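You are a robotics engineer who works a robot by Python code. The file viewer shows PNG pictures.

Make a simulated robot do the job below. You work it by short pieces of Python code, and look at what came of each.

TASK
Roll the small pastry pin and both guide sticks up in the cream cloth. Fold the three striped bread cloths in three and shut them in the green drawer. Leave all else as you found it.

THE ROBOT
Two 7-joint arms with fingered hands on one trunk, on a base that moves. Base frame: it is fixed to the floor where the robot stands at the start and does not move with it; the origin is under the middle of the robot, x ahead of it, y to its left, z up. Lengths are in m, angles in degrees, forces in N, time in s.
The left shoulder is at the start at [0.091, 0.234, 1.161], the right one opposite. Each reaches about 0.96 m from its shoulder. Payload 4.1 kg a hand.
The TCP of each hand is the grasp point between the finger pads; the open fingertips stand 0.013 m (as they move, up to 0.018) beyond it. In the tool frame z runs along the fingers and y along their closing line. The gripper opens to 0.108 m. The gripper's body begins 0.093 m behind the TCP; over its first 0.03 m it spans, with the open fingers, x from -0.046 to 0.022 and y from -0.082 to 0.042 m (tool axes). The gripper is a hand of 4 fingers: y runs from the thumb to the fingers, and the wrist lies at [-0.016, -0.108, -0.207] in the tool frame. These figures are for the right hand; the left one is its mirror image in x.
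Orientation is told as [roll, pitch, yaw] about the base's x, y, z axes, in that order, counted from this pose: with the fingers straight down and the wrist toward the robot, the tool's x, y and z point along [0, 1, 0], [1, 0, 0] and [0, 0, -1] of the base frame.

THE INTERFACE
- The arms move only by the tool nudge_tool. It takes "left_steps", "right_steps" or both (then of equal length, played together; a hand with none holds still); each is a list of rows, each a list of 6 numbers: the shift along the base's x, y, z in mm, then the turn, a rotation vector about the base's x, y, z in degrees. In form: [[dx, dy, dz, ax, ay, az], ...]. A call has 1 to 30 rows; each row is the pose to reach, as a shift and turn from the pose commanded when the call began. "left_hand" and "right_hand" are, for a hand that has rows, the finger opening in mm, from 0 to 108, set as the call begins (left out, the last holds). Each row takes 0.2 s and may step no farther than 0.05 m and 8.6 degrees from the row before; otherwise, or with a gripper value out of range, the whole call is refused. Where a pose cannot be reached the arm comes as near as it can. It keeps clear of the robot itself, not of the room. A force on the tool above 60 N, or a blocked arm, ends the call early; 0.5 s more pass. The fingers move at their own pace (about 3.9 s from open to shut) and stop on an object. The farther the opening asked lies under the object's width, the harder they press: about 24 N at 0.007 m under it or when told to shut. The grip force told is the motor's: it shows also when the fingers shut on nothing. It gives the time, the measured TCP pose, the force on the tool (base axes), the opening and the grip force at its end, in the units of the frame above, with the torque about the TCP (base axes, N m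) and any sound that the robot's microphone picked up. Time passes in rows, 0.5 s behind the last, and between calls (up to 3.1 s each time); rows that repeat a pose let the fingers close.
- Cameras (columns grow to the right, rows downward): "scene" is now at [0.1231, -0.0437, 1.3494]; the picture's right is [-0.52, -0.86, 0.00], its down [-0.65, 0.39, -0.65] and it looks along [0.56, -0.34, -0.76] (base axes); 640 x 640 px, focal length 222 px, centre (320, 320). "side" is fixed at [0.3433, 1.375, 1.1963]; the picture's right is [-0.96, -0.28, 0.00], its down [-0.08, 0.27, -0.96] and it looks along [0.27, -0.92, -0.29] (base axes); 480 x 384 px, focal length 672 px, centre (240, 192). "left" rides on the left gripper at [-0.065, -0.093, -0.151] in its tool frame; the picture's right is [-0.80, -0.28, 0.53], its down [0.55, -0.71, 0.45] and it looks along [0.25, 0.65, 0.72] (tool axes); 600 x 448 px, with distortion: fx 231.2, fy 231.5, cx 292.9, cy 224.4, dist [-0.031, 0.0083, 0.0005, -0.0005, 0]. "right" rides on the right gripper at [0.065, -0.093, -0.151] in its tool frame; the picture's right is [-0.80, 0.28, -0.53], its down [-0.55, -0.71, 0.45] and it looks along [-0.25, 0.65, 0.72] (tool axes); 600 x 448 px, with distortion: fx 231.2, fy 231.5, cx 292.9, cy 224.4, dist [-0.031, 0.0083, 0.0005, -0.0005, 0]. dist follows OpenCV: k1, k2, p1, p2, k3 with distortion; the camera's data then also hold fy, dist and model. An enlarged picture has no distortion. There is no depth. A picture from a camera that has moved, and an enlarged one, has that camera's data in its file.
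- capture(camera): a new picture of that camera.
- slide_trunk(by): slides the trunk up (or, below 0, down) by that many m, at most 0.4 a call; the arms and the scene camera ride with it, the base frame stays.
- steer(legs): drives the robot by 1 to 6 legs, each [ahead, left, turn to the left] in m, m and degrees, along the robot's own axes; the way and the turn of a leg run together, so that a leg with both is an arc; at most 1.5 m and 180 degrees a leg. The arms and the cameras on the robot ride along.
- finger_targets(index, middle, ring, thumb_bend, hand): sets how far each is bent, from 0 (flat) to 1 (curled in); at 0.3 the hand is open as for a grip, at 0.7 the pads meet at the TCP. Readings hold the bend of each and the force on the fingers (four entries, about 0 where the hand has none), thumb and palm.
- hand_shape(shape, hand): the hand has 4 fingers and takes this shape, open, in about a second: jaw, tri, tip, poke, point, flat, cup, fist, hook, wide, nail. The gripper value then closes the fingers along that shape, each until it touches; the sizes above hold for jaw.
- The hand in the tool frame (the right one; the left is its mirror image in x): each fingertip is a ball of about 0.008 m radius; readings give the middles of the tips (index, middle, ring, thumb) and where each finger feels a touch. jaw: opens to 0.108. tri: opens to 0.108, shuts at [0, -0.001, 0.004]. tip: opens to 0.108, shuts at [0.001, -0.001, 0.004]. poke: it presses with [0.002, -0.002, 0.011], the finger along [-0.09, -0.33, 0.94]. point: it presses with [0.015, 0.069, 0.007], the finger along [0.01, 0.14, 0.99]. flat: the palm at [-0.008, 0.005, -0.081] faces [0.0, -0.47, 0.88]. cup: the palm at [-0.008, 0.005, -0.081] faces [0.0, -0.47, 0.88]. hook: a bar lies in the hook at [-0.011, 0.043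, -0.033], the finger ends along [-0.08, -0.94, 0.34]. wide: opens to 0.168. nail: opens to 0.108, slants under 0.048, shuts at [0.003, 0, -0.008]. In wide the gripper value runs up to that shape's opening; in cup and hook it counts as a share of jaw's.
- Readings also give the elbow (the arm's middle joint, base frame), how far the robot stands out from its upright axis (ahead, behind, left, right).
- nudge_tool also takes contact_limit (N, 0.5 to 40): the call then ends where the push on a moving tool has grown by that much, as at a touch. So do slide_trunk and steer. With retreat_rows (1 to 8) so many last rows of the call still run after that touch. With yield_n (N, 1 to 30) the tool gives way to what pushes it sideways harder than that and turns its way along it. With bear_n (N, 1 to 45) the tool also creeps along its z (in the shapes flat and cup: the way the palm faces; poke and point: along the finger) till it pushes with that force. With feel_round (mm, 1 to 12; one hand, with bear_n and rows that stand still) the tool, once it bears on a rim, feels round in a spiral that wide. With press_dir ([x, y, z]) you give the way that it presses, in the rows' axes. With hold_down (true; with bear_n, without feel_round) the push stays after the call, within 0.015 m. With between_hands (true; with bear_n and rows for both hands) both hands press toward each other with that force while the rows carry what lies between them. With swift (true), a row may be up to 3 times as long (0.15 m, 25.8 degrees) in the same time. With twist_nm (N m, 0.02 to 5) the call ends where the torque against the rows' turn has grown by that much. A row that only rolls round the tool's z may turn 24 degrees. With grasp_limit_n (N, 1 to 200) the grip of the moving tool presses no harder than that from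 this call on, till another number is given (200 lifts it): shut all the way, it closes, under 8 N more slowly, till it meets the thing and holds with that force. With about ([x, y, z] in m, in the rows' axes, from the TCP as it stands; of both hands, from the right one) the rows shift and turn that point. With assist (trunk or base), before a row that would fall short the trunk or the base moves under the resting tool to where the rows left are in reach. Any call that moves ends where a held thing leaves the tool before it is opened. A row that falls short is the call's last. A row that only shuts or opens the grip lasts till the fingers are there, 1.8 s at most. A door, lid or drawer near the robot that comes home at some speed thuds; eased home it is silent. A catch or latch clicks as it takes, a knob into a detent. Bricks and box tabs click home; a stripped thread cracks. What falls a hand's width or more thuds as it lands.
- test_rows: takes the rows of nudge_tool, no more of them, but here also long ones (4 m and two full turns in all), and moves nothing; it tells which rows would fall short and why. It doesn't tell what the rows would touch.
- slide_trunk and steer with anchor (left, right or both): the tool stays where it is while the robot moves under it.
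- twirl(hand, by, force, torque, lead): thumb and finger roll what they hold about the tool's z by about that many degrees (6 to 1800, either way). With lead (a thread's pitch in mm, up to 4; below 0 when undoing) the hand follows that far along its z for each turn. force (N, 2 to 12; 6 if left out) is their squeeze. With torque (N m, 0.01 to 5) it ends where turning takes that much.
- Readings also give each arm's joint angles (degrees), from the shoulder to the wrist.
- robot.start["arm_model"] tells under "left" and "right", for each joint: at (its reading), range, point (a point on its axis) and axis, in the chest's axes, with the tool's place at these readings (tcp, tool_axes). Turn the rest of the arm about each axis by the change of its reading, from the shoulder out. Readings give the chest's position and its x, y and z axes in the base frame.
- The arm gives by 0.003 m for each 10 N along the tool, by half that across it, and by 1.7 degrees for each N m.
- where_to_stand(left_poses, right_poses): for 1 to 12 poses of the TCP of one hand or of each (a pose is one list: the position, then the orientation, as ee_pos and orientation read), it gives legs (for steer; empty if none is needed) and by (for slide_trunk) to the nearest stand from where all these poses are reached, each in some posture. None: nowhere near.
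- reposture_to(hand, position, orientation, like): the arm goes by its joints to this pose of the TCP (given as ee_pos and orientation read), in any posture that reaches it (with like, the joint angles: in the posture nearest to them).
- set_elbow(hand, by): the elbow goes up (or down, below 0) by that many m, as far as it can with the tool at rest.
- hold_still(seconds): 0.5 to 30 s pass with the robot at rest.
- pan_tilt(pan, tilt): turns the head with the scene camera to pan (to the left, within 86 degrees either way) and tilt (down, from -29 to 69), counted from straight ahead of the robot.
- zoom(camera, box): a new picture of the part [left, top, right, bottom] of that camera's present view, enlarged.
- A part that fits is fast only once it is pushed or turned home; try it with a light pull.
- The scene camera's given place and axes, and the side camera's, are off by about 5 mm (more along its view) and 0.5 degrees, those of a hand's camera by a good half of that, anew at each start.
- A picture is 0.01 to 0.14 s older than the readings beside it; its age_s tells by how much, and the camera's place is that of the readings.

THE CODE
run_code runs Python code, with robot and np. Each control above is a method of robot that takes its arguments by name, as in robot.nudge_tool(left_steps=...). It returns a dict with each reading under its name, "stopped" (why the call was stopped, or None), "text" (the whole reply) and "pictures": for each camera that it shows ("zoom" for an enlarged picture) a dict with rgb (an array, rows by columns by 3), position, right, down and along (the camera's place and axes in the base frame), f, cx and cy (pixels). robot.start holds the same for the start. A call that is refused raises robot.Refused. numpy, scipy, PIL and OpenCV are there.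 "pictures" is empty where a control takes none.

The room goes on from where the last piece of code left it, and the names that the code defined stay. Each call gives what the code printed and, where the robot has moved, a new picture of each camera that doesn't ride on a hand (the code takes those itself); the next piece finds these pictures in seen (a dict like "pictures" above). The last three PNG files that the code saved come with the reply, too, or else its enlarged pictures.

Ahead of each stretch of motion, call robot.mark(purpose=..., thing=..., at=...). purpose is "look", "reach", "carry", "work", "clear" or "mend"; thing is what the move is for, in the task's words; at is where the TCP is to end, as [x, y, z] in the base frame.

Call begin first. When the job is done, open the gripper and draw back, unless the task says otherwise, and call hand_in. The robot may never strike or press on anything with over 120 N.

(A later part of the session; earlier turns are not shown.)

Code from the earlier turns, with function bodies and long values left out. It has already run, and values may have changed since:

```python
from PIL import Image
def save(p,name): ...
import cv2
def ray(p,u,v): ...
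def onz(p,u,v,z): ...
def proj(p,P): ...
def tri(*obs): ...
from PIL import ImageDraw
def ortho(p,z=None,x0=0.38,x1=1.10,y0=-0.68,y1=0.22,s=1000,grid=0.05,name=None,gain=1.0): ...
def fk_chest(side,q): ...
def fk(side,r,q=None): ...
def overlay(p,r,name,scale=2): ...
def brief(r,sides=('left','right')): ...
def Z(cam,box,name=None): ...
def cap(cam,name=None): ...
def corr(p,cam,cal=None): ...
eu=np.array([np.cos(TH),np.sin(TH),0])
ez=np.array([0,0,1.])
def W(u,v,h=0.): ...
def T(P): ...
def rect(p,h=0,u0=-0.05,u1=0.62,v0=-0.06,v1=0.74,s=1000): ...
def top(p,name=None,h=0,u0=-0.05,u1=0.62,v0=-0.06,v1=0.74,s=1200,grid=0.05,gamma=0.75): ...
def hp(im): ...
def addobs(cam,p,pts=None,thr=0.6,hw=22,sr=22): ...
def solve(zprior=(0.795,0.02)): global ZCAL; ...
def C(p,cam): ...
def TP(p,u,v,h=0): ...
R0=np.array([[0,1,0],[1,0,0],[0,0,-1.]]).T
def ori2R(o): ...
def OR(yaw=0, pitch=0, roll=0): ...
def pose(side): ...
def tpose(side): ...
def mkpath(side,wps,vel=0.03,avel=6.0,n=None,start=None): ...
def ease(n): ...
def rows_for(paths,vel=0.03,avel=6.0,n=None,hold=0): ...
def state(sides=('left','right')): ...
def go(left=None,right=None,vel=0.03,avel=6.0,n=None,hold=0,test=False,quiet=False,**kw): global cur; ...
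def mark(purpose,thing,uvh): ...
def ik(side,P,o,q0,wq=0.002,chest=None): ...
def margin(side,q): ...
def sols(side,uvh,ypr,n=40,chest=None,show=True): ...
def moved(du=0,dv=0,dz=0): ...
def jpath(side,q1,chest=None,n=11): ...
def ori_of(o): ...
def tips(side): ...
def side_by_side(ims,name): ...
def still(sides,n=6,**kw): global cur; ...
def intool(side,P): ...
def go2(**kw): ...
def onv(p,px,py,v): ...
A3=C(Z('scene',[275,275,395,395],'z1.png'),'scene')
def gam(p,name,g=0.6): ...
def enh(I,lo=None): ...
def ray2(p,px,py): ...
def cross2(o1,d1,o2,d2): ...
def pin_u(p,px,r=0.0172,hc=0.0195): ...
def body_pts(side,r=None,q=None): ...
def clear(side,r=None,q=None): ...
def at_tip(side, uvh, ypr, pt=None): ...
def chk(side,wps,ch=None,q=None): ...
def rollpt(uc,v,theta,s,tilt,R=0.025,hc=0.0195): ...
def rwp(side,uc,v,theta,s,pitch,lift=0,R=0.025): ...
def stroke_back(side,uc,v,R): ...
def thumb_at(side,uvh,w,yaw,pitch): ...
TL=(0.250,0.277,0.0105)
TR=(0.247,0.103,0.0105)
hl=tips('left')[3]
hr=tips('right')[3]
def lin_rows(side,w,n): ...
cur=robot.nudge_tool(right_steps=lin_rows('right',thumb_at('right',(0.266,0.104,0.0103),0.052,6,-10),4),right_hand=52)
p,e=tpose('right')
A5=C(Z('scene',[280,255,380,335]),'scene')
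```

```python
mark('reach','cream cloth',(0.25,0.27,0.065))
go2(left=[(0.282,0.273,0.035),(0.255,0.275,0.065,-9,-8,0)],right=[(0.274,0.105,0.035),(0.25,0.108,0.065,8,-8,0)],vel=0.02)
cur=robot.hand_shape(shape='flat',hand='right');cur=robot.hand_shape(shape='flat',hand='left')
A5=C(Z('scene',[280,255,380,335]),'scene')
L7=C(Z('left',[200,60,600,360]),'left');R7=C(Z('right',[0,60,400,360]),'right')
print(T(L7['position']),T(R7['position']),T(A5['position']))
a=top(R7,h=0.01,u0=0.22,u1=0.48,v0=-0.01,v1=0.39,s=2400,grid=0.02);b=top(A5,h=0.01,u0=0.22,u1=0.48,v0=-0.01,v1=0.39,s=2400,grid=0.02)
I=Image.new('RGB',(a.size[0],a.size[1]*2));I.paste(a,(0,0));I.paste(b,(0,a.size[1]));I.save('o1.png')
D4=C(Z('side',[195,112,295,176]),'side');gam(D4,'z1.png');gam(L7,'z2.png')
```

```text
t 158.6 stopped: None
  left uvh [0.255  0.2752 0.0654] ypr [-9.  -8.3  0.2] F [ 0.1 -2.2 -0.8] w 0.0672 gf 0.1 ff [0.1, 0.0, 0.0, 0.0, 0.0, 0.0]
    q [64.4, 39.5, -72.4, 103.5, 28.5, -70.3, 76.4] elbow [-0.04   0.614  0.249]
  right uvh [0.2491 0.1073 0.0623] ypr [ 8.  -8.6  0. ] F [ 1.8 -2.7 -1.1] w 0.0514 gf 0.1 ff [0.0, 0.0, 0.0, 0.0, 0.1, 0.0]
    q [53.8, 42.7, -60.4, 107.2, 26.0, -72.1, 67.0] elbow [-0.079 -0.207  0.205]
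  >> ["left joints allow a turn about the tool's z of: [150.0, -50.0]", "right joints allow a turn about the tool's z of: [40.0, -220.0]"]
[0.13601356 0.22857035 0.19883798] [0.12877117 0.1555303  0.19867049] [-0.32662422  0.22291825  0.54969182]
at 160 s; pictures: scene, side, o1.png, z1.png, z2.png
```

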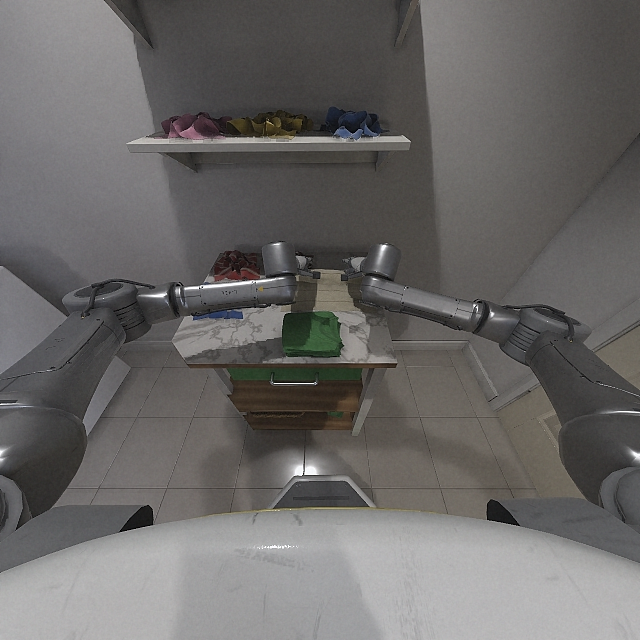

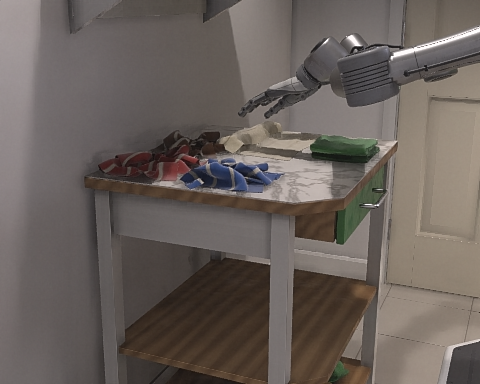

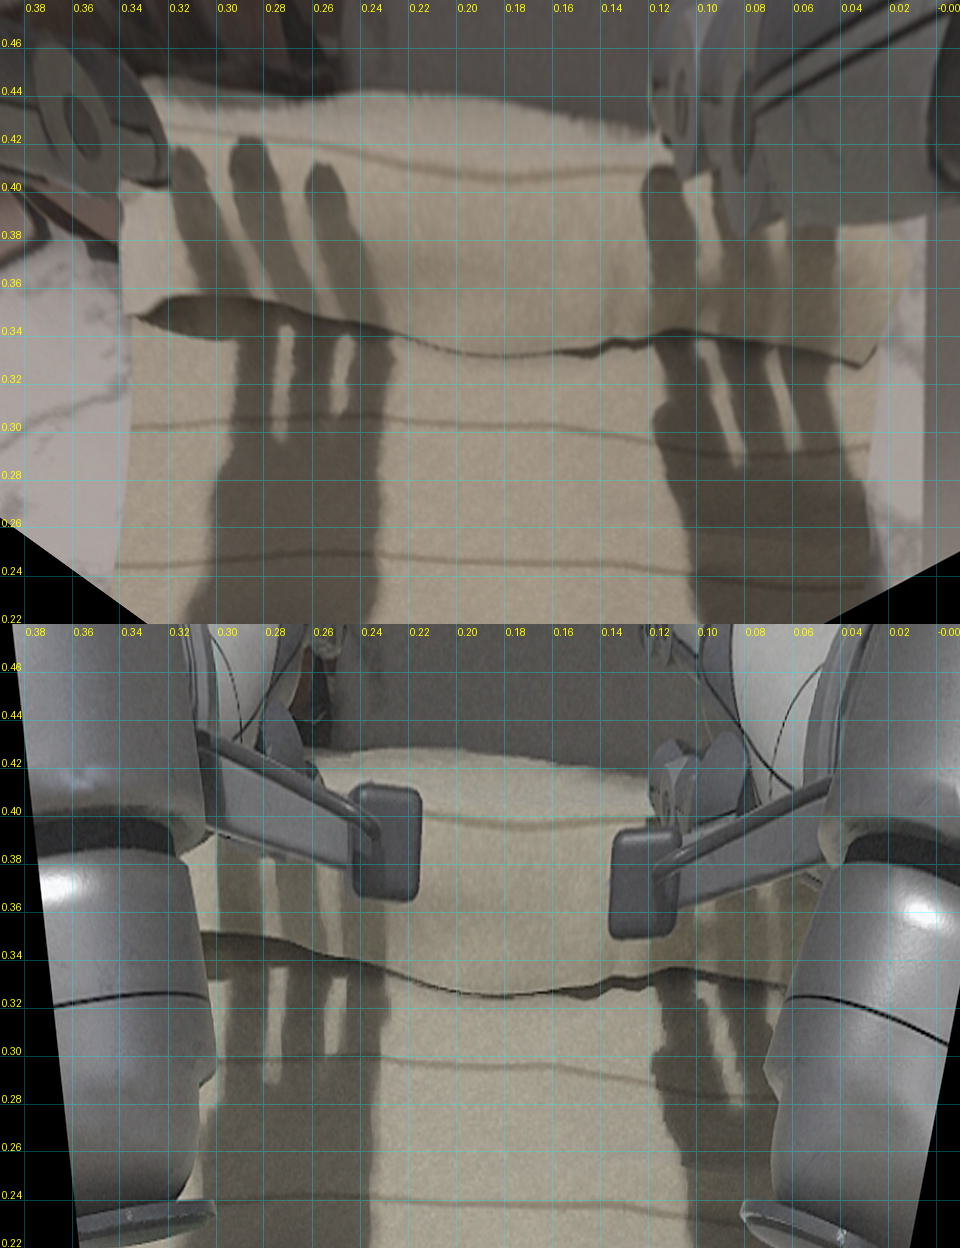

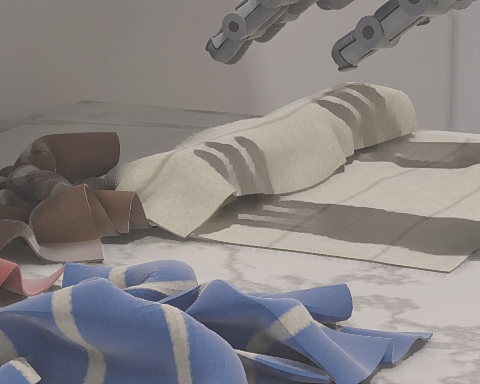

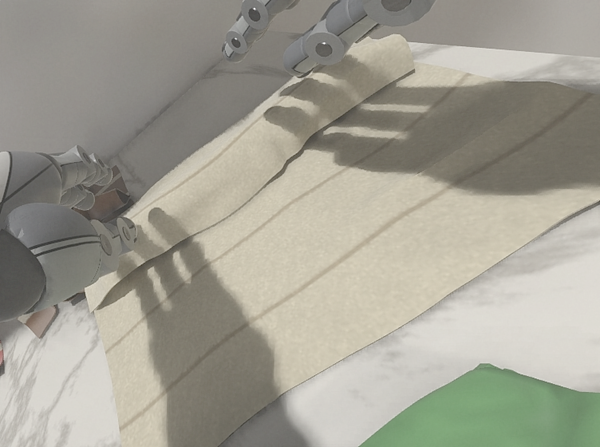

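```python
FT0={'left':np.array([0.0121,0.1146,-0.0212]),'right':np.array([-0.0108,0.1151,-0.0214])}
def fw(side,uc,v,theta,s,pitch,R,hc=0.0195,lift=0):
    th=np.radians(theta);tl=np.radians(28+pitch)
    p=(uc-R*np.sin(th)+s*np.cos(tl),v,hc+R*np.cos(th)-s*np.sin(tl)+lift)
    return at_tip(side,p,(8 if side=='right' else -9,pitch,0),FT0[side])
def fstroke(side,uc,v,pitch=-12,s0=0.028,th1=38,r=0.0195,hc=0.0195,dR=0):
    t=28+pitch;w=[]
    for s in(s0*0.5,0): w.append(fw(side,uc-(s0-s),v,-t,s,pitch,0.0245+0.002*s/s0+dR,hc))
    for th in(( th1-t)/2,th1): w.append(fw(side,uc-s0-r*np.radians(th+t),v,th,0,pitch,0.0245+dR,hc))
    return w
def fstart(side,uc,v,pitch=-12,s0=0.028,hc=0.0195,dR=0,lift=0.018):
    t=28+pitch;return [fw(side,uc,v,-t,s0,pitch,0.0265+dR,hc,lift),fw(side,uc,v,-t,s0,pitch,0.0265+dR,hc)]
def defl():
    for s in('left','right'): print(s,'mid tip defl',((np.array(cur[s+'_fingertips'][1])-FT0[s])*1000).round(1),'tip',tips(s)[1])
def views():
    global A5,L7,R7,D4
    A5=C(Z('scene',[275,255,385,350]),'scene');gam(A5,'z3.png');L7=C(Z('left',[200,40,600,340]),'left');gam(L7,'z2.png');D4=C(Z('side',[205,112,315,182]),'side');gam(D4,'z1.png')
UL,UR=0.366,0.355;VL,VR=0.265,0.105
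mark('work','cream cloth',fstroke('right',UR,VR)[-1])
go2(left=fstart('left',UL,VL),right=fstart('right',UR,VR),vel=0.015);defl();clear('left')
go2(left=fstroke('left',UL,VL),right=fstroke('right',UR,VR),vel=0.01);defl()
views()
```

```text
t 162.3 stopped: None
  left uvh [ 0.2917  0.2696 -0.0075] ypr [ -9.  -12.1   0. ] F [ 0.6 -1.8  0.5] w 0.0 gf 0.0 ff [0.1, 0.0, 0.1, 0.1, 0.0, 0.0]
    q [59.5, 33.9, -75.2, 90.2, 18.0, -59.4, 78.0] elbow [-0.047  0.59   0.203]
  right uvh [ 0.2806  0.1006 -0.0065] ypr [  8.1 -12.    0.1] F [ 0.4 -1.1  4.3] w 0.0 gf 0.0 ff [0.1, 0.0, 0.1, 0.0, 0.0, 0.1]
    q [49.2, 39.0, -62.8, 96.0, 16.7, -60.4, 67.5] elbow [-0.091 -0.193  0.169]
  >> ["left joints allow a turn about the tool's z of: [50.0, -50.0]", "right joints allow a turn about the tool's z of: [50.0, -50.0]"]
left mid tip defl [-0.5 -0.4  0.4] tip [0.3995 0.2643 0.0368]
right mid tip defl [-1.5 -0.8  0.6] tip [0.3887 0.1035 0.0376]
left | wrist low [0.11 0.31 0.06] | fore low [0.09 0.31 0.07] | elbow low [-0.01  0.57  0.14] | upper low [-0.02  0.54  0.23] | cam low [0.15 0.25 0.1 ]
t 165.2 stopped: None
  left uvh [ 0.1966  0.2697 -0.0061] ypr [ -9.1 -12.    0. ] F [-0.2 -1.8  0.2] w 0.1037 gf 0.0 ff [0.0, 0.0, 0.0, 0.1, 0.1, 0.0]
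    q [54.4, 38.5, -76.6, 108.9, 11.4, -71.3, 84.2] elbow [-0.073  0.626  0.188]
  right uvh [ 0.1853  0.101  -0.007 ] ypr [  8.  -11.8   0.1] F [ 2.  -1.1 -1.1] w 0.1037 gf 0.1 ff [0.0, 0.1, 0.1, 0.0, 0.0, 0.1]
    q [41.9, 43.5, -63.4, 114.0, 10.0, -70.6, 72.7] elbow [-0.132 -0.229  0.148]
  >> ["left joints allow a turn about the tool's z of: [80.0, -50.0]", "right joints allow a turn about the tool's z of: [50.0, -70.0]"]
left mid tip defl [-0.1 -0.5  0.2] tip [0.3044 0.2645 0.0382]
right mid tip defl [-1.5 -0.8  0.6] tip [0.2936 0.1038 0.0367]
at 165 s; pictures: scene, side, z3.png, z2.png, z1.png
```

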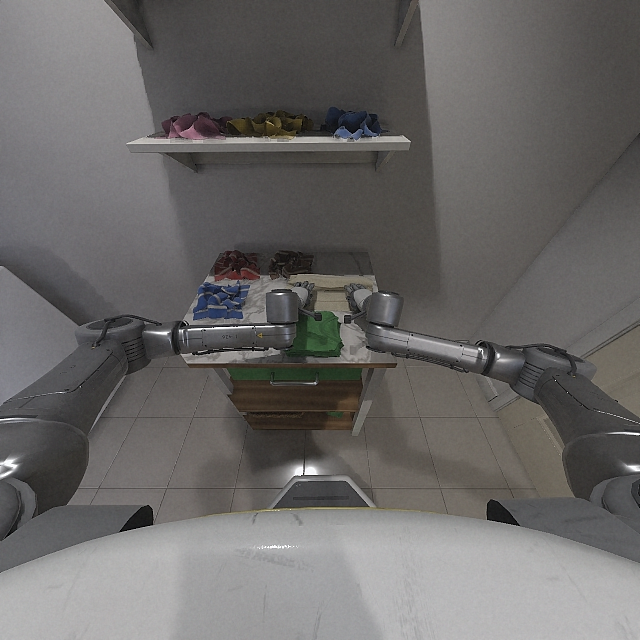

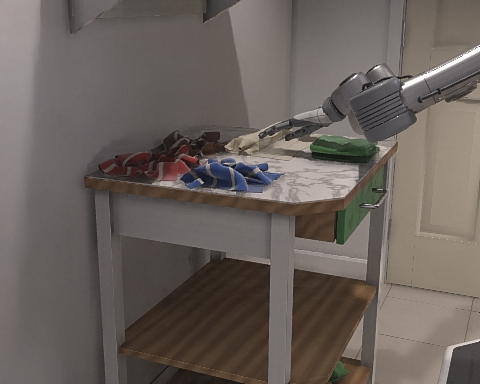

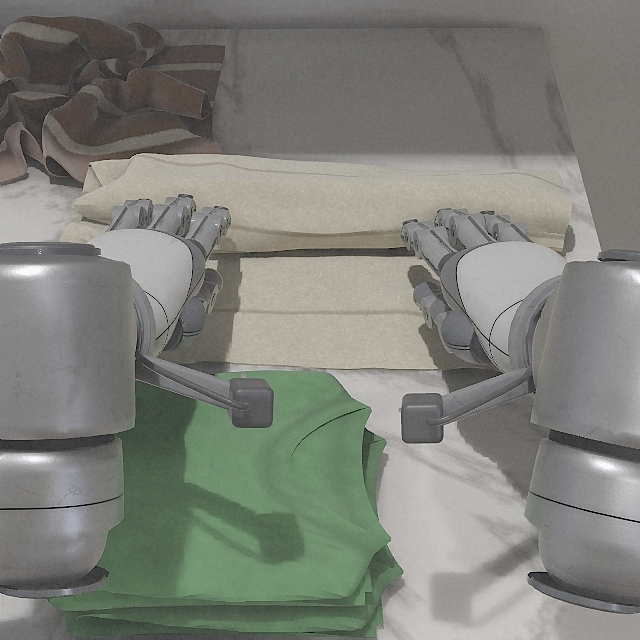

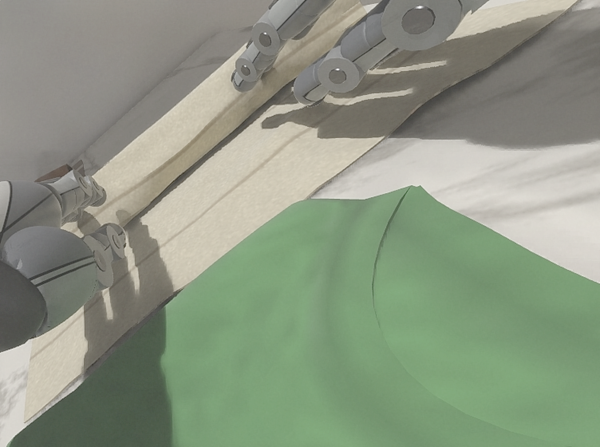

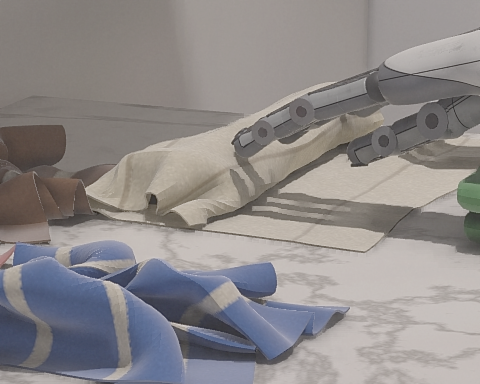

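```python
A6=C(Z('scene',[265,260,395,375]),'scene')
a=top(A6,h=0.037,u0=-0.04,u1=0.42,v0=0.0,v1=0.42,s=1500,grid=0.05);b=top(A3,h=0.037,u0=-0.04,u1=0.42,v0=0.0,v1=0.42,s=1500,grid=0.05)
side_by_side([a,b],'o1.png');gam(Z('side',[290,90,420,190]),'z1.png');clear('left')
```

```text
left | wrist low [0.01 0.31 0.06] | fore low [0.01 0.32 0.07] | elbow low [-0.02  0.61  0.15] | cam low [0.05 0.25 0.1 ]
at 165 s; pictures: o1.png, z1.png
```

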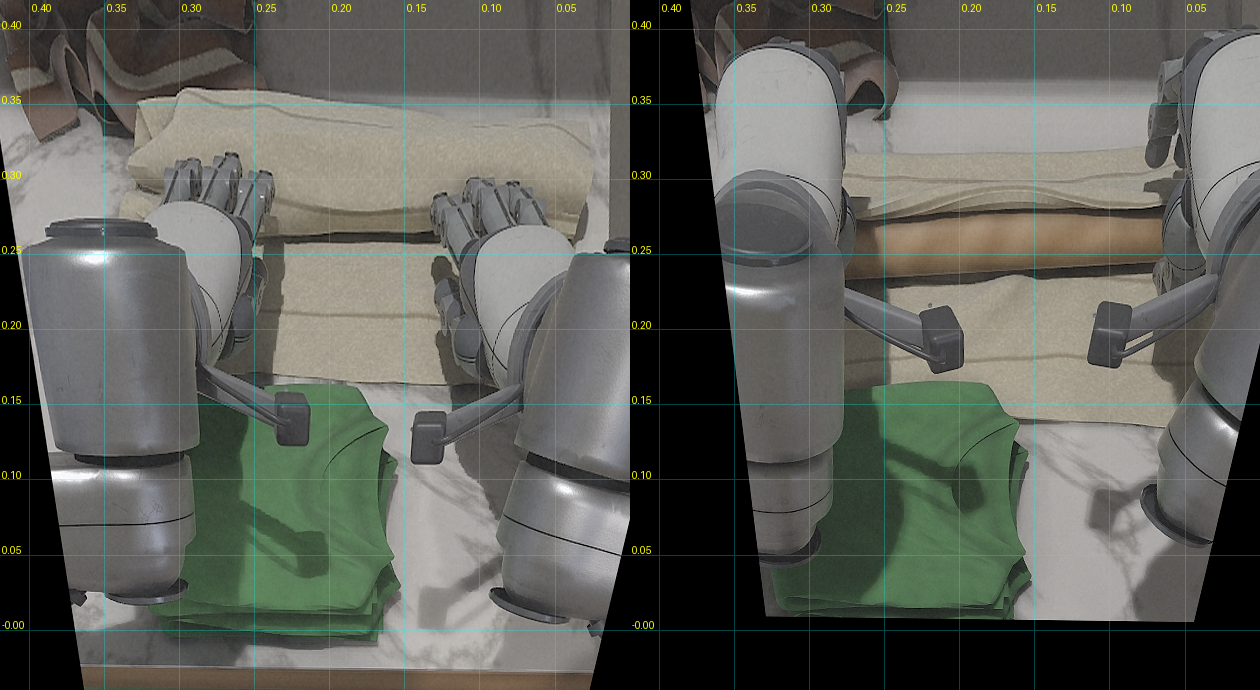

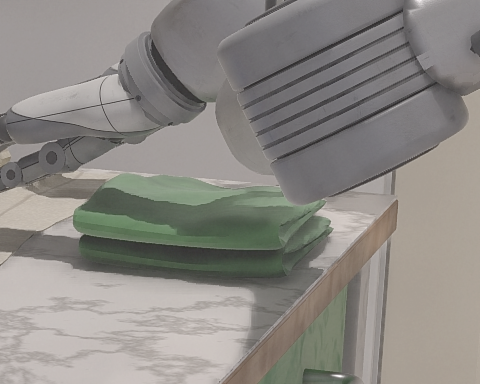

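```python
def profile(pics,v,name,u0=0.17,u1=0.45,h0=-0.01,h1=0.09,s=3000):
    # each picture's pixels along the plane v=const, drawn as rays in the (u,h) plane
    ims=[]
    for p in pics:
        UU,HH=np.meshgrid(u0+(np.arange(int((u1-u0)*s))+.5)/s,h1-(np.arange(int((h1-h0)*s))+.5)/s)
        P=W(0,v,0)+UU.reshape(-1,1)*eu+HH.reshape(-1,1)*ez
        uv=proj(p,P).reshape(*UU.shape,2).astype('float32')
        im=cv2.remap(np.asarray(p['rgb']).astype('uint8'),uv[...,0]-.5,uv[...,1]-.5,cv2.INTER_CUBIC)
        I=enh(Image.fromarray(im));d=ImageDraw.Draw(I)
        for u in np.arange(np.ceil(u0/0.02)*0.02,u1,0.02): d.line([((u-u0)*s,0),((u-u0)*s,I.size[1])],fill=(0,255,255));d.text(((u-u0)*s+2,2),'%.2f'%u,fill=(255,0,0))
        for h in np.arange(0,h1,0.02): d.line([(0,(h1-h)*s),(I.size[0],(h1-h)*s)],fill=(0,255,255));d.text((2,(h1-h)*s-11),'%.2f'%h,fill=(255,0,0))
        ims.append(I)
    O_=Image.new('RGB',(ims[0].size[0],sum(i.size[1] for i in ims)))
    for k,I in enumerate(ims): O_.paste(I,(0,k*I.size[1]))
    O_.save(name)
R7=C(Z('right',[100,20,420,260]),'right')
profile([A5,L7,R7],0.185,'o1.png')
```

```text
at 165 s; pictures: o1.png
```

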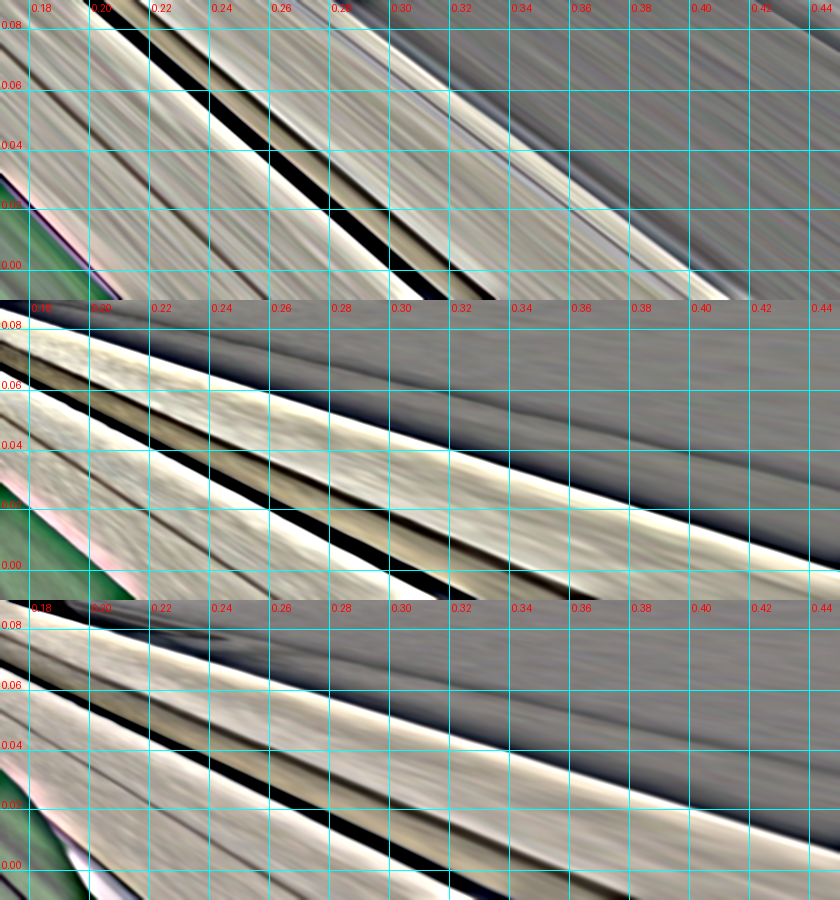

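```python
def lift_wp(side,dh=0.016,du=0.0):
    p,e=tpose(side);return (p[0]+du,p[1],p[2]+dh)
UL,UR=0.324,0.311
mark('work','cream cloth',fstroke('right',UR,VR)[-1])
go2(left=[lift_wp('left',0.022,0.004)]+fstart('left',UL,VL,dR=-0.002,lift=0.02),right=[lift_wp('right',0.022,0.004)]+fstart('right',UR,VR,dR=-0.002,lift=0.02),vel=0.015);defl()
gam(Z('side',[205,112,315,182]),'z0.png')
go2(left=fstroke('left',UL,VL,dR=-0.002,th1=30),right=fstroke('right',UR,VR,dR=-0.002,th1=30),vel=0.01);defl();clear('left')
views();side_by_side([Image.open('z0.png'),Image.open('z1.png')],'z1.png')
```

```text
t 167.2 stopped: None
  left uvh [ 0.2494  0.2704 -0.0076] ypr [ -9.  -12.2  -0. ] F [-0.4 -1.1  2.3] w 0.0 gf 0.1 ff [0.0, 0.1, 0.0, 0.1, 0.0, 0.1]
    q [56.9, 36.3, -75.5, 99.0, 14.6, -64.6, 80.9] elbow [-0.059  0.609  0.194]
  right uvh [ 0.2364  0.1003 -0.0066] ypr [  8.  -12.4   0.1] F [ 0.  -1.3  6.6] w 0.0 gf 0.1 ff [0.4, 0.0, 0.1, 0.1, 0.1, 0.1]
    q [45.3, 41.3, -62.4, 104.8, 12.9, -65.1, 70.0] elbow [-0.112 -0.211  0.156]
  >> ["left joints allow a turn about the tool's z of: [60.0, -50.0]", "right joints allow a turn about the tool's z of: [50.0, -60.0]"]
left mid tip defl [-0.1 -0.5  0.2] tip [0.357  0.2655 0.037 ]
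right mid tip defl [-1.5 -0.8  0.6] tip [0.3443 0.103  0.0382]
t 169.9 stopped: None
  left uvh [ 0.1605  0.2699 -0.0065] ypr [ -9.  -11.8  -0.1] F [-1.1 -1.9  0.6] w 0.1037 gf 0.1 ff [0.0, 0.1, 0.0, 0.1, 0.1, 0.0]
    q [52.2, 39.4, -77.3, 114.8, 9.0, -75.7, 85.8] elbow [-0.082  0.635  0.178]
  right uvh [ 0.1466  0.1009 -0.0092] ypr [  8.  -11.6  -0.2] F [ 0.2 -0.7  1. ] w 0.0 gf 0.0 ff [0.1, 0.0, 0.0, 0.1, 0.0, 0.0]
    q [39.0, 44.7, -64.5, 120.0, 6.8, -74.4, 74.6] elbow [-0.148 -0.239  0.141]
  >> ["left joints allow a turn about the tool's z of: [90.0, -50.0]", "right joints allow a turn about the tool's z of: [50.0, -70.0]"]
left mid tip defl [ 0.2 -1.3  1.4] tip [0.268  0.2653 0.036 ]
right mid tip defl [-1.5 -0.8  0.6] tip [0.255  0.1038 0.0342]
left | wrist low [0.01 0.31 0.1 ] | fore low [-0.    0.32  0.08] | elbow low [-0.01  0.62  0.18] | cam low [0.02 0.25 0.1 ]
at 170 s; pictures: scene, side, z3.png, z2.png, z1.png
```

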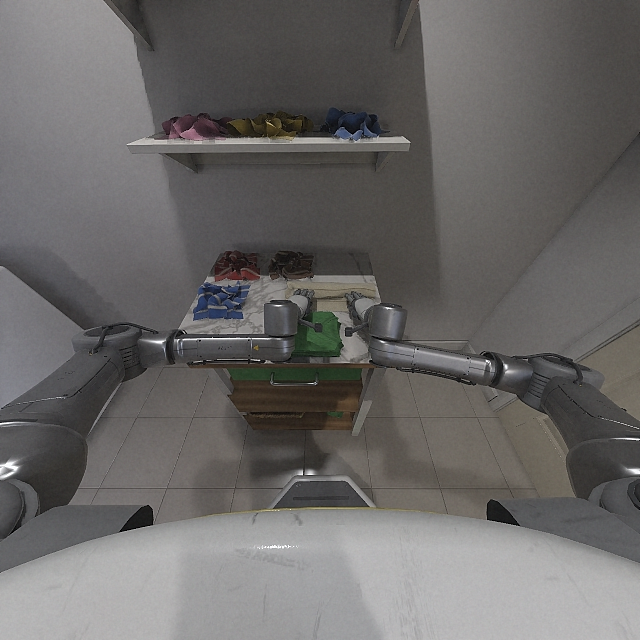

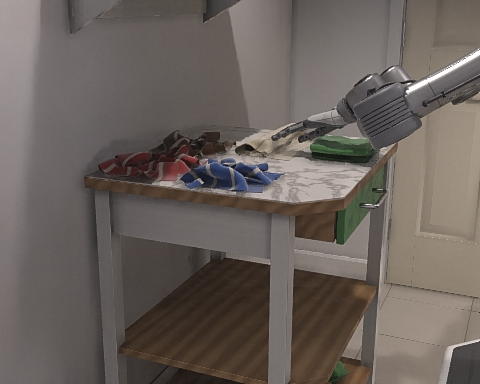

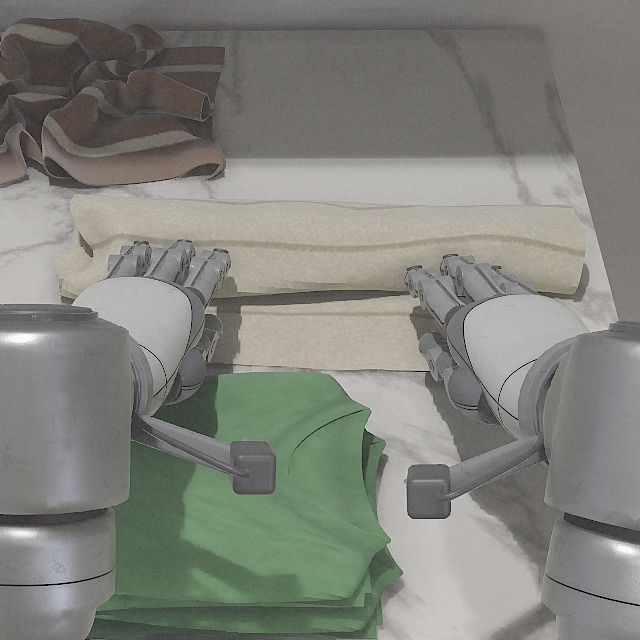

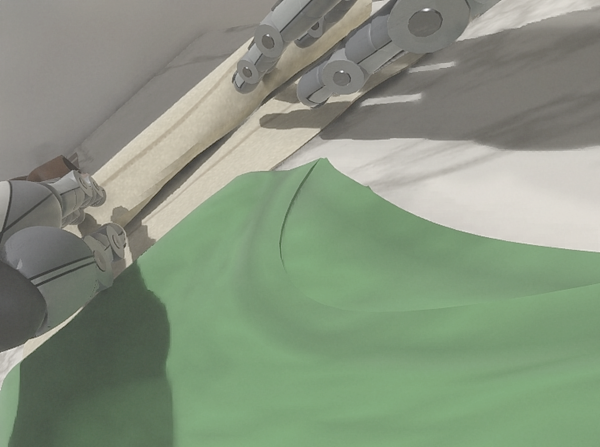

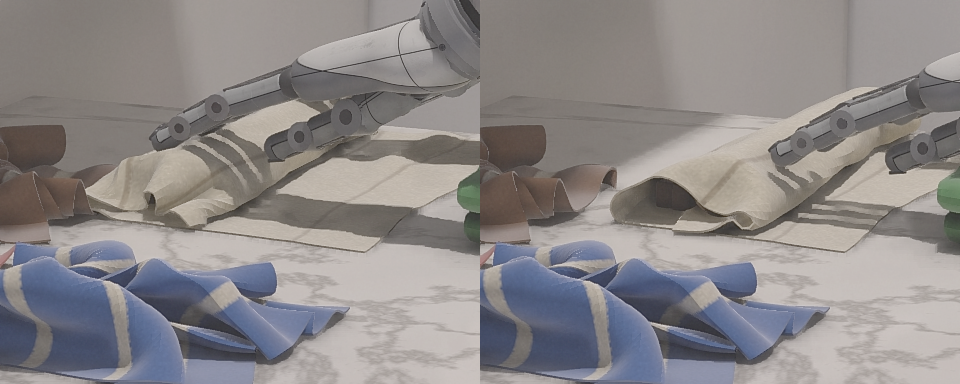

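```python
import inspect
state()
views()
```

```text
t 169.9 stopped: None
  left uvh [ 0.1605  0.2699 -0.0065] ypr [ -9.  -11.8  -0.1] F [-1.1 -1.9  0.6] w 0.1037 gf 0.1 ff [0.0, 0.1, 0.0, 0.1, 0.1, 0.0]
    q [52.2, 39.4, -77.3, 114.8, 9.0, -75.7, 85.8] elbow [-0.082  0.635  0.178]
  right uvh [ 0.1466  0.1009 -0.0092] ypr [  8.  -11.6  -0.2] F [ 0.2 -0.7  1. ] w 0.0 gf 0.0 ff [0.1, 0.0, 0.0, 0.1, 0.0, 0.0]
    q [39.0, 44.7, -64.5, 120.0, 6.8, -74.4, 74.6] elbow [-0.148 -0.239  0.141]
at 170 s; pictures: z3.png, z2.png, z1.png
```

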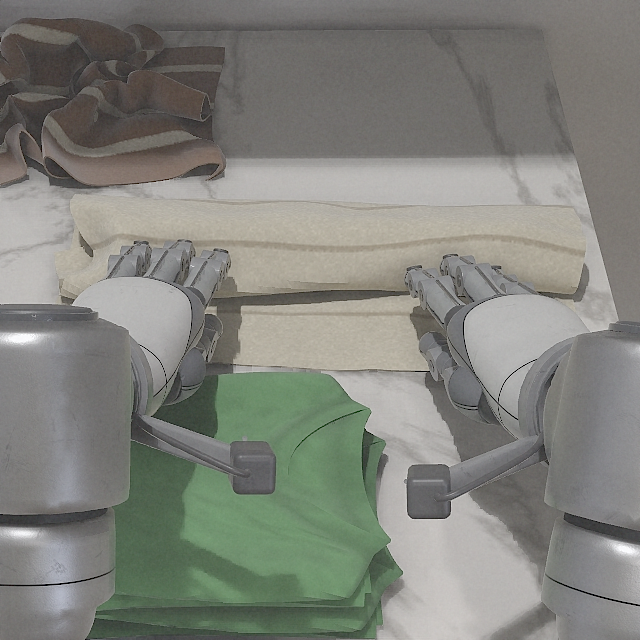

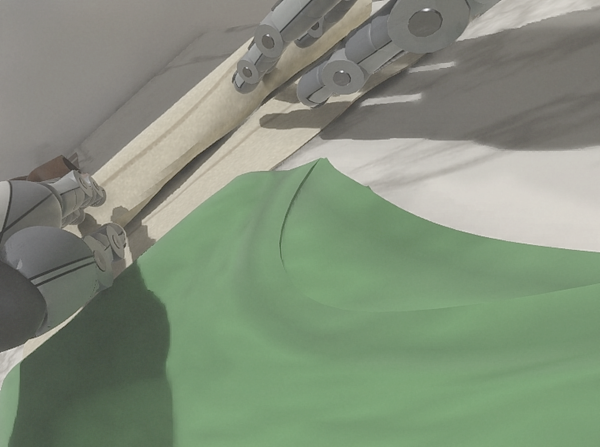

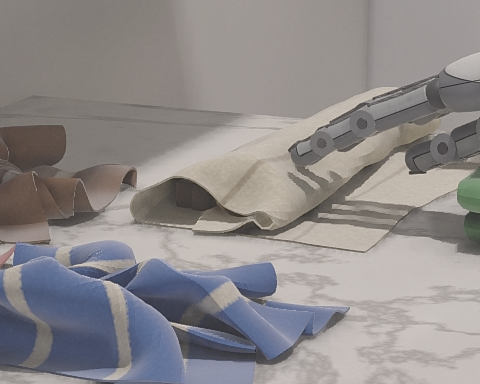

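```python
D=C(Z('side',[225,130,305,180]),'side');gam(D,'z1.png')
top(A5,'z2.png',h=0.02,u0=0.12,u1=0.42,v0=-0.02,v1=0.40,s=2000,grid=0.02)
R=C(Z('right',[0,0,400,300]),'right');gam(R,'z3.png')
defl()
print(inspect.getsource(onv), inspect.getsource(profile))
```

```text
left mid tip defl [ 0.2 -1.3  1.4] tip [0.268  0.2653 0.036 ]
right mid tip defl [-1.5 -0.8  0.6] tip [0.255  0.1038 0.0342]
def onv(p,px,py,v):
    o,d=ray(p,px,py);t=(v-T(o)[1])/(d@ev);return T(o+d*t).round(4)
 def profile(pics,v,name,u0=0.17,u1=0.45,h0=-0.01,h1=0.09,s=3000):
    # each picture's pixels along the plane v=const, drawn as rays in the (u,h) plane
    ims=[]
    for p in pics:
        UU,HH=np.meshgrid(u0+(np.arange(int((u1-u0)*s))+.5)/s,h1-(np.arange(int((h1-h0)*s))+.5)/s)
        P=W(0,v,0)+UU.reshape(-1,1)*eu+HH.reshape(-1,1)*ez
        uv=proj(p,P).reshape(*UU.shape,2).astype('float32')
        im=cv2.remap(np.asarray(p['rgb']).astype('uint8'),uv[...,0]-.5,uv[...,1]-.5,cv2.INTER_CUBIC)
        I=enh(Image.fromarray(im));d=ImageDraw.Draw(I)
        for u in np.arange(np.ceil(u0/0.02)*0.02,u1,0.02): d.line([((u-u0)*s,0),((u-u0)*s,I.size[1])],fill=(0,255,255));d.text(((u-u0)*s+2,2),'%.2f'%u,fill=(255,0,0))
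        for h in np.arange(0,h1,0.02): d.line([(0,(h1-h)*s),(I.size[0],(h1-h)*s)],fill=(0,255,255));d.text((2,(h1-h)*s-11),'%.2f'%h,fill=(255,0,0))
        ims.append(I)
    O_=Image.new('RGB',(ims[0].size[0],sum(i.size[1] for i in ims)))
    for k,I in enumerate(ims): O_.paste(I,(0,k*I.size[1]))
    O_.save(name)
at 170 s; pictures: z1.png, z2.png, z3.png
```

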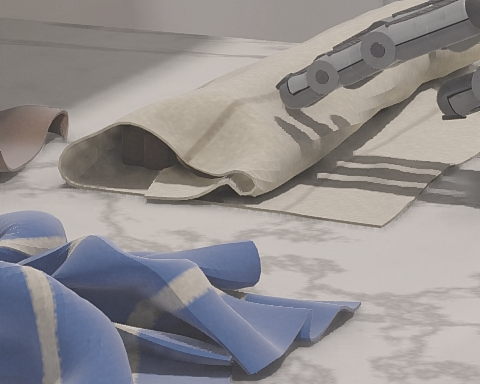

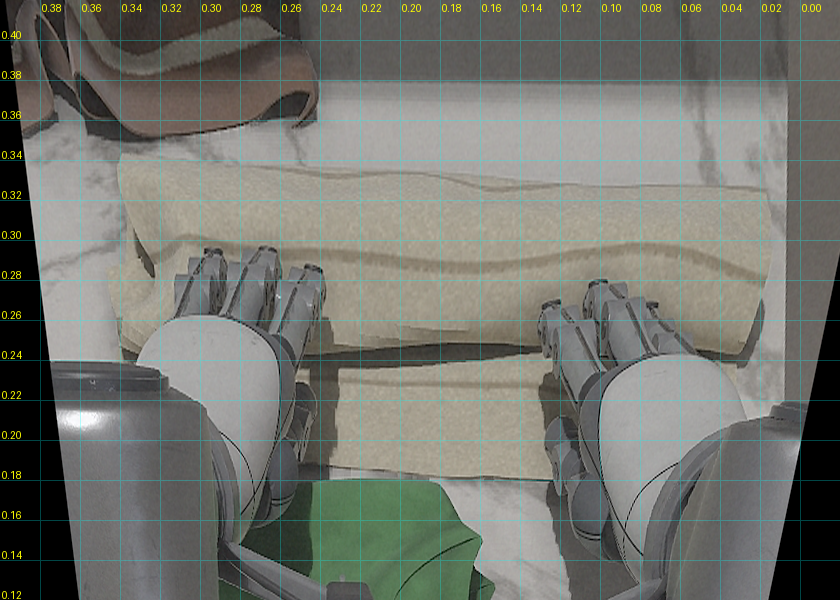

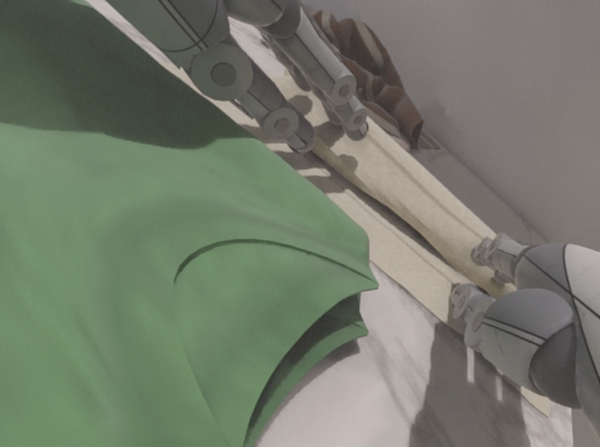

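```python
D=C(Z('side',[225,130,305,180]),'side')
profile([D],0.345,'z1.png',u0=0.17,u1=0.37,h0=-0.01,h1=0.07,s=5000)
profile([D],0.31,'z2.png',u0=0.17,u1=0.37,h0=-0.01,h1=0.07,s=5000)
im=Image.fromarray(np.asarray(D['rgb']).astype('uint8')).crop((40,90,280,220)).resize((1200,650),Image.BICUBIC)
a=np.asarray(im).astype(float);a=(np.clip((a-20)/130,0,1)**0.7*255).astype('uint8');Image.fromarray(a).save('z3.png')
```

```text
at 170 s; pictures: z1.png, z2.png, z3.png
```

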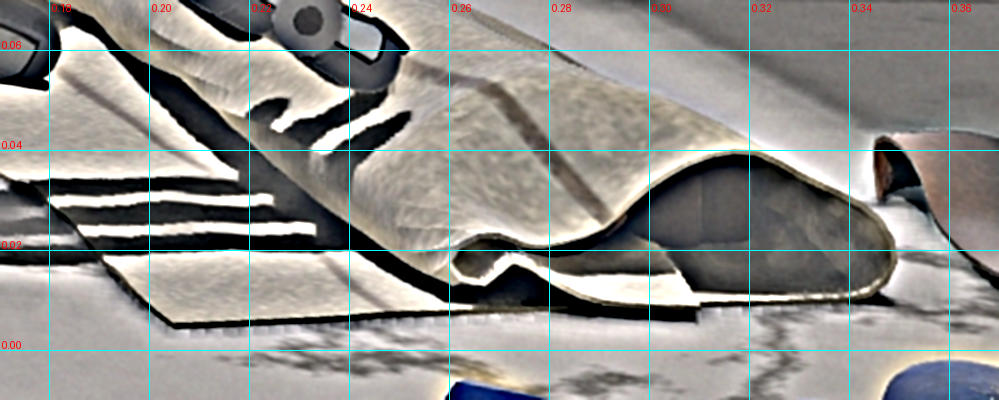

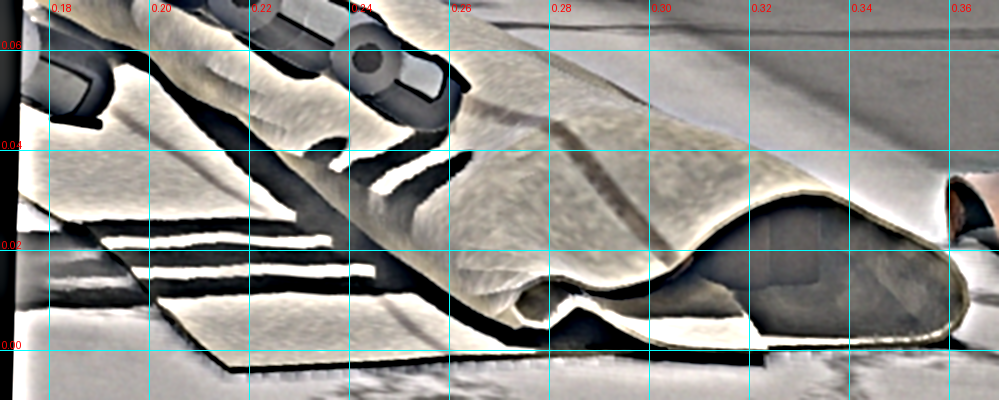

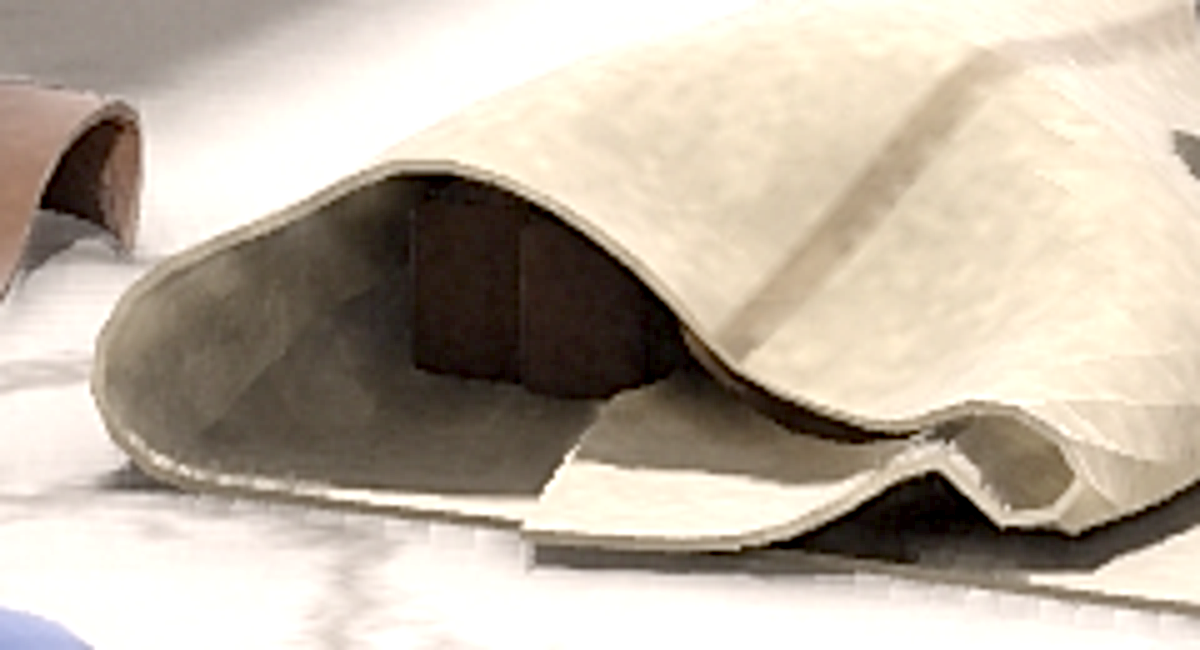

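```python
print(tips('left'));print(tips('right'))
def pts_at(side,wp,pts):
    Rm=OR(*wp[3:]).as_matrix()@R0
    return np.array([T(W(*wp[:3])+Rm@np.array(f)) for f in pts]).round(4)
for pitch in(-12,-6,0):
  for UL in(0.283,0.241):
    w=fstroke('left',UL,0.265,pitch=pitch,dR=-0.002,th1=30)
    print(pitch,UL,np.round(w[-1],3),pts_at('left',w[-1],cur['left_fingertips'])[[1,3]].tolist())
```

```text
[[0.254  0.2432 0.0404]
 [0.268  0.2653 0.036 ]
 [0.262  0.2905 0.0392]
 [0.2031 0.2489 0.0335]]
[[0.2408 0.1273 0.0368]
 [0.255  0.1038 0.0342]
 [0.2457 0.0799 0.0318]
 [0.1899 0.1215 0.0304]]
-12 0.283 [ 1.2e-01  2.7e-01 -6.0e-03 -9.0e+00 -1.2e+01  0.0e+00] [[0.2272, 0.2654, 0.0373], [0.1623, 0.2489, 0.0346]]
-12 0.241 [ 7.8e-02  2.7e-01 -6.0e-03 -9.0e+00 -1.2e+01  0.0e+00] [[0.1852, 0.2654, 0.0373], [0.1203, 0.2489, 0.0346]]
-6 0.283 [ 1.14e-01  2.71e-01  6.00e-03 -9.00e+00 -6.00e+00  0.00e+00] [[0.225, 0.2654, 0.0375], [0.1602, 0.2489, 0.0412]]
-6 0.241 [ 7.20e-02  2.71e-01  6.00e-03 -9.00e+00 -6.00e+00  0.00e+00] [[0.183, 0.2654, 0.0375], [0.1182, 0.2489, 0.0412]]
0 0.283 [ 0.109  0.271  0.018 -9.     0.     0.   ] [[0.2228, 0.2654, 0.0376], [0.1587, 0.2488, 0.0477]]
0 0.241 [ 0.067  0.271  0.018 -9.     0.     0.   ] [[0.1808, 0.2654, 0.0376], [0.1167, 0.2488, 0.0477]]
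at 170 s; pictures: none, as the robot has not moved
```

```python
UL,UR=0.283,0.27;VL,VR=0.265,0.105
kw=dict(pitch=3,s0=0.02,dR=-0.002)
wl=fstroke('left',UL,VL,th1=30,**kw);wr=fstroke('right',UR,VR,th1=30,**kw)
print(pts_at('left',wl[-1],cur['left_fingertips']))
mark('work','roll the cream cloth on',wl[-1])
go2(left=[lift_wp('left',0.022,0.004)]+fstart('left',UL,VL,lift=0.02,**kw),right=[lift_wp('right',0.022,0.004)]+fstart('right',UR,VR,lift=0.02,**kw),vel=0.015,avel=4)
defl()
go2(left=wl,right=wr,vel=0.01);defl();views()
```

```text
[[0.2171 0.243  0.0444]
 [0.2297 0.2654 0.0377]
 [0.2248 0.2904 0.0433]
 [0.1662 0.2487 0.0509]]
t 171.9 stopped: None
  left uvh [0.1979 0.2708 0.0182] ypr [-8.9  1.9 -0. ] F [ 1.1 -2.2  5.2] w 0.0 gf 0.0 ff [0.1, 0.0, 0.1, 0.0, 0.0, 0.0]
    q [61.5, 38.3, -72.7, 106.9, 35.0, -75.5, 76.0] elbow [-0.046  0.612  0.229]
  right uvh [0.1851 0.1002 0.0209] ypr [ 8.   1.4 -0.2] F [ 0.9 -0.5  9.4] w 0.0 gf 0.0 ff [0.1, 0.5, 0.7, 0.0, 0.0, 0.0]
    q [50.3, 43.9, -60.8, 113.1, 32.2, -78.6, 67.1] elbow [-0.095 -0.218  0.19 ]
  >> ["left joints allow a turn about the tool's z of: [160.0, -40.0]", "right joints allow a turn about the tool's z of: [40.0, -220.0]"]
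left mid tip defl [ 0.1  1.3 -1.5] tip [0.315  0.2648 0.037 ]
right mid tip defl [-0.5  2.1 -3. ] tip [0.3032 0.1055 0.0425]
t 174.7 stopped: None
  left uvh [0.1146 0.2711 0.0209] ypr [-8.8  3.9  0.1] F [ 0.2 -0.3  0.1] w 0.0 gf 0.1 ff [0.0, 0.0, 0.0, 0.1, 0.8, 0.0]
    q [58.5, 40.8, -73.9, 121.7, 32.8, -84.8, 83.4] elbow [-0.061  0.633  0.219]
  right uvh [0.1001 0.0989 0.0182] ypr [7.9 4.7 0.2] F [ 0.2 -1.  -0.5] w 0.0 gf 0.0 ff [0.0, 0.0, 0.0, 0.0, 0.0, 0.1]
    q [45.8, 47.0, -61.7, 127.2, 31.3, -86.7, 73.4] elbow [-0.12  -0.241  0.182]
  >> ["left joints allow a turn about the tool's z of: [240.0, -60.0]", "right joints allow a turn about the tool's z of: [50.0, -240.0]"]
left mid tip defl [-1.6 -7.   7.1] tip [0.2233 0.2649 0.0277]
right mid tip defl [-1.6  0.3  0. ] tip [0.2174 0.1026 0.03  ]
at 175 s; pictures: scene, side, z3.png, z2.png, z1.png
```

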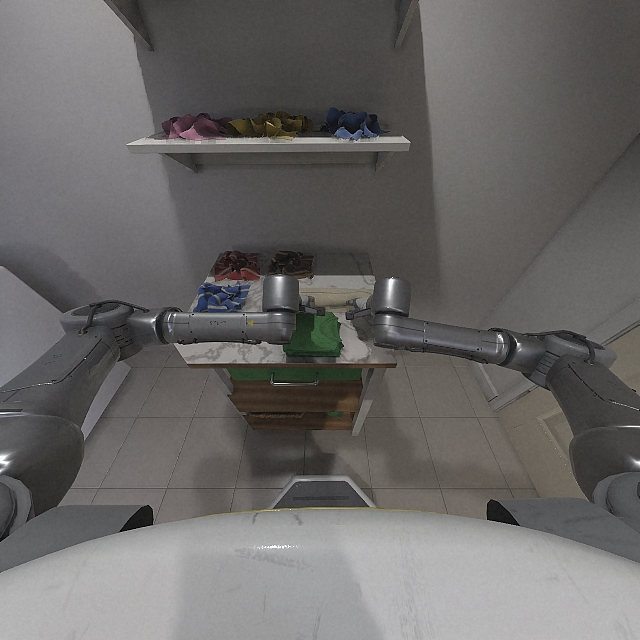

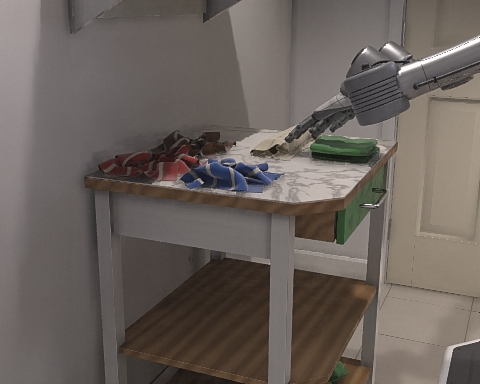

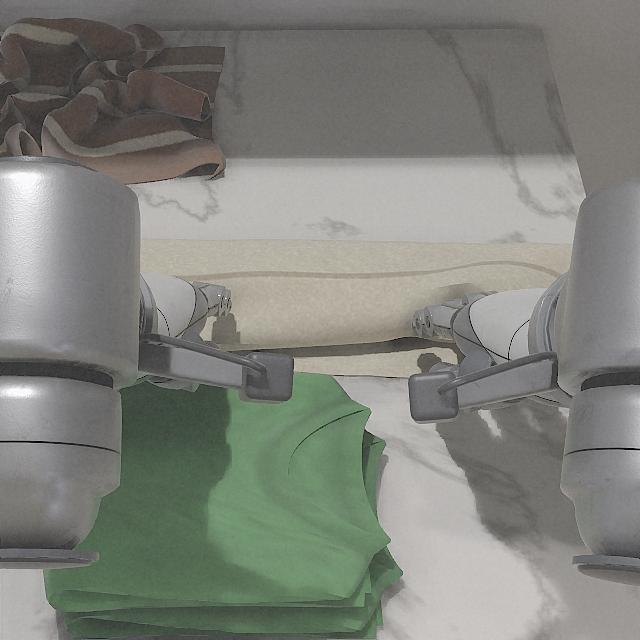

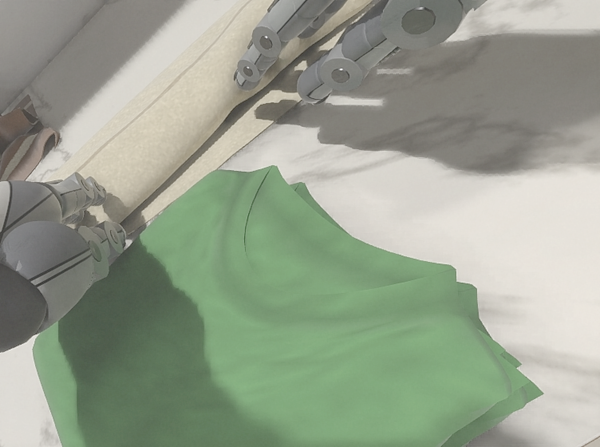

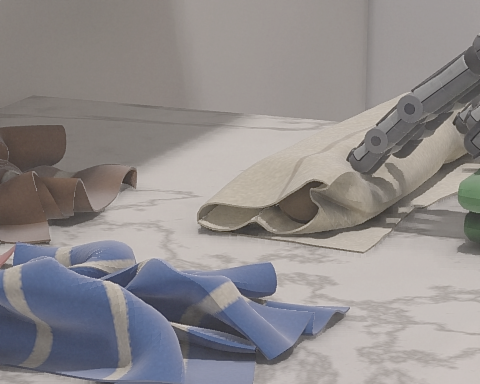

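```python
D=C(Z('side',[245,130,325,180]),'side')
profile([D],0.32,'z1.png',u0=0.15,u1=0.35,h0=-0.01,h1=0.07,s=5000)
top(A5,'z2.png',h=0.0,u0=0.12,u1=0.42,v0=-0.02,v1=0.40,s=2000,grid=0.02)
im=Image.fromarray(np.asarray(D['rgb']).astype('uint8')).crop((0,60,360,260)).resize((1260,700),Image.BICUBIC)
a=np.asarray(im).astype(float);a=(np.clip((a-20)/170,0,1)**0.7*255).astype('uint8');Image.fromarray(a).save('z3.png')
print(tips('left'),tips('right'),cur['left_finger bend'] if 'left_finger bend' in cur else [k for k in cur if k.startswith('left')])
```

```text
[[0.2171 0.2419 0.0396]
 [0.2233 0.2649 0.0277]
 [0.226  0.2894 0.0393]
 [0.1669 0.2485 0.0478]] [[0.2033 0.1248 0.0362]
 [0.2174 0.1026 0.03  ]
 [0.2068 0.0781 0.0318]
 [0.1526 0.1206 0.0434]] ['left_ee_pos', 'left_orientation', 'left_wrist_force', 'left_wrist_torque', 'left_gripper_width', 'left_gripper_force', 'left_shape', 'left_bend', 'left_finger forces', 'left_fingertips', 'left_touch', 'left_joint angles', 'left_elbow', "left joints allow a turn about the tool's z of"]
at 175 s; pictures: z1.png, z2.png, z3.png
```

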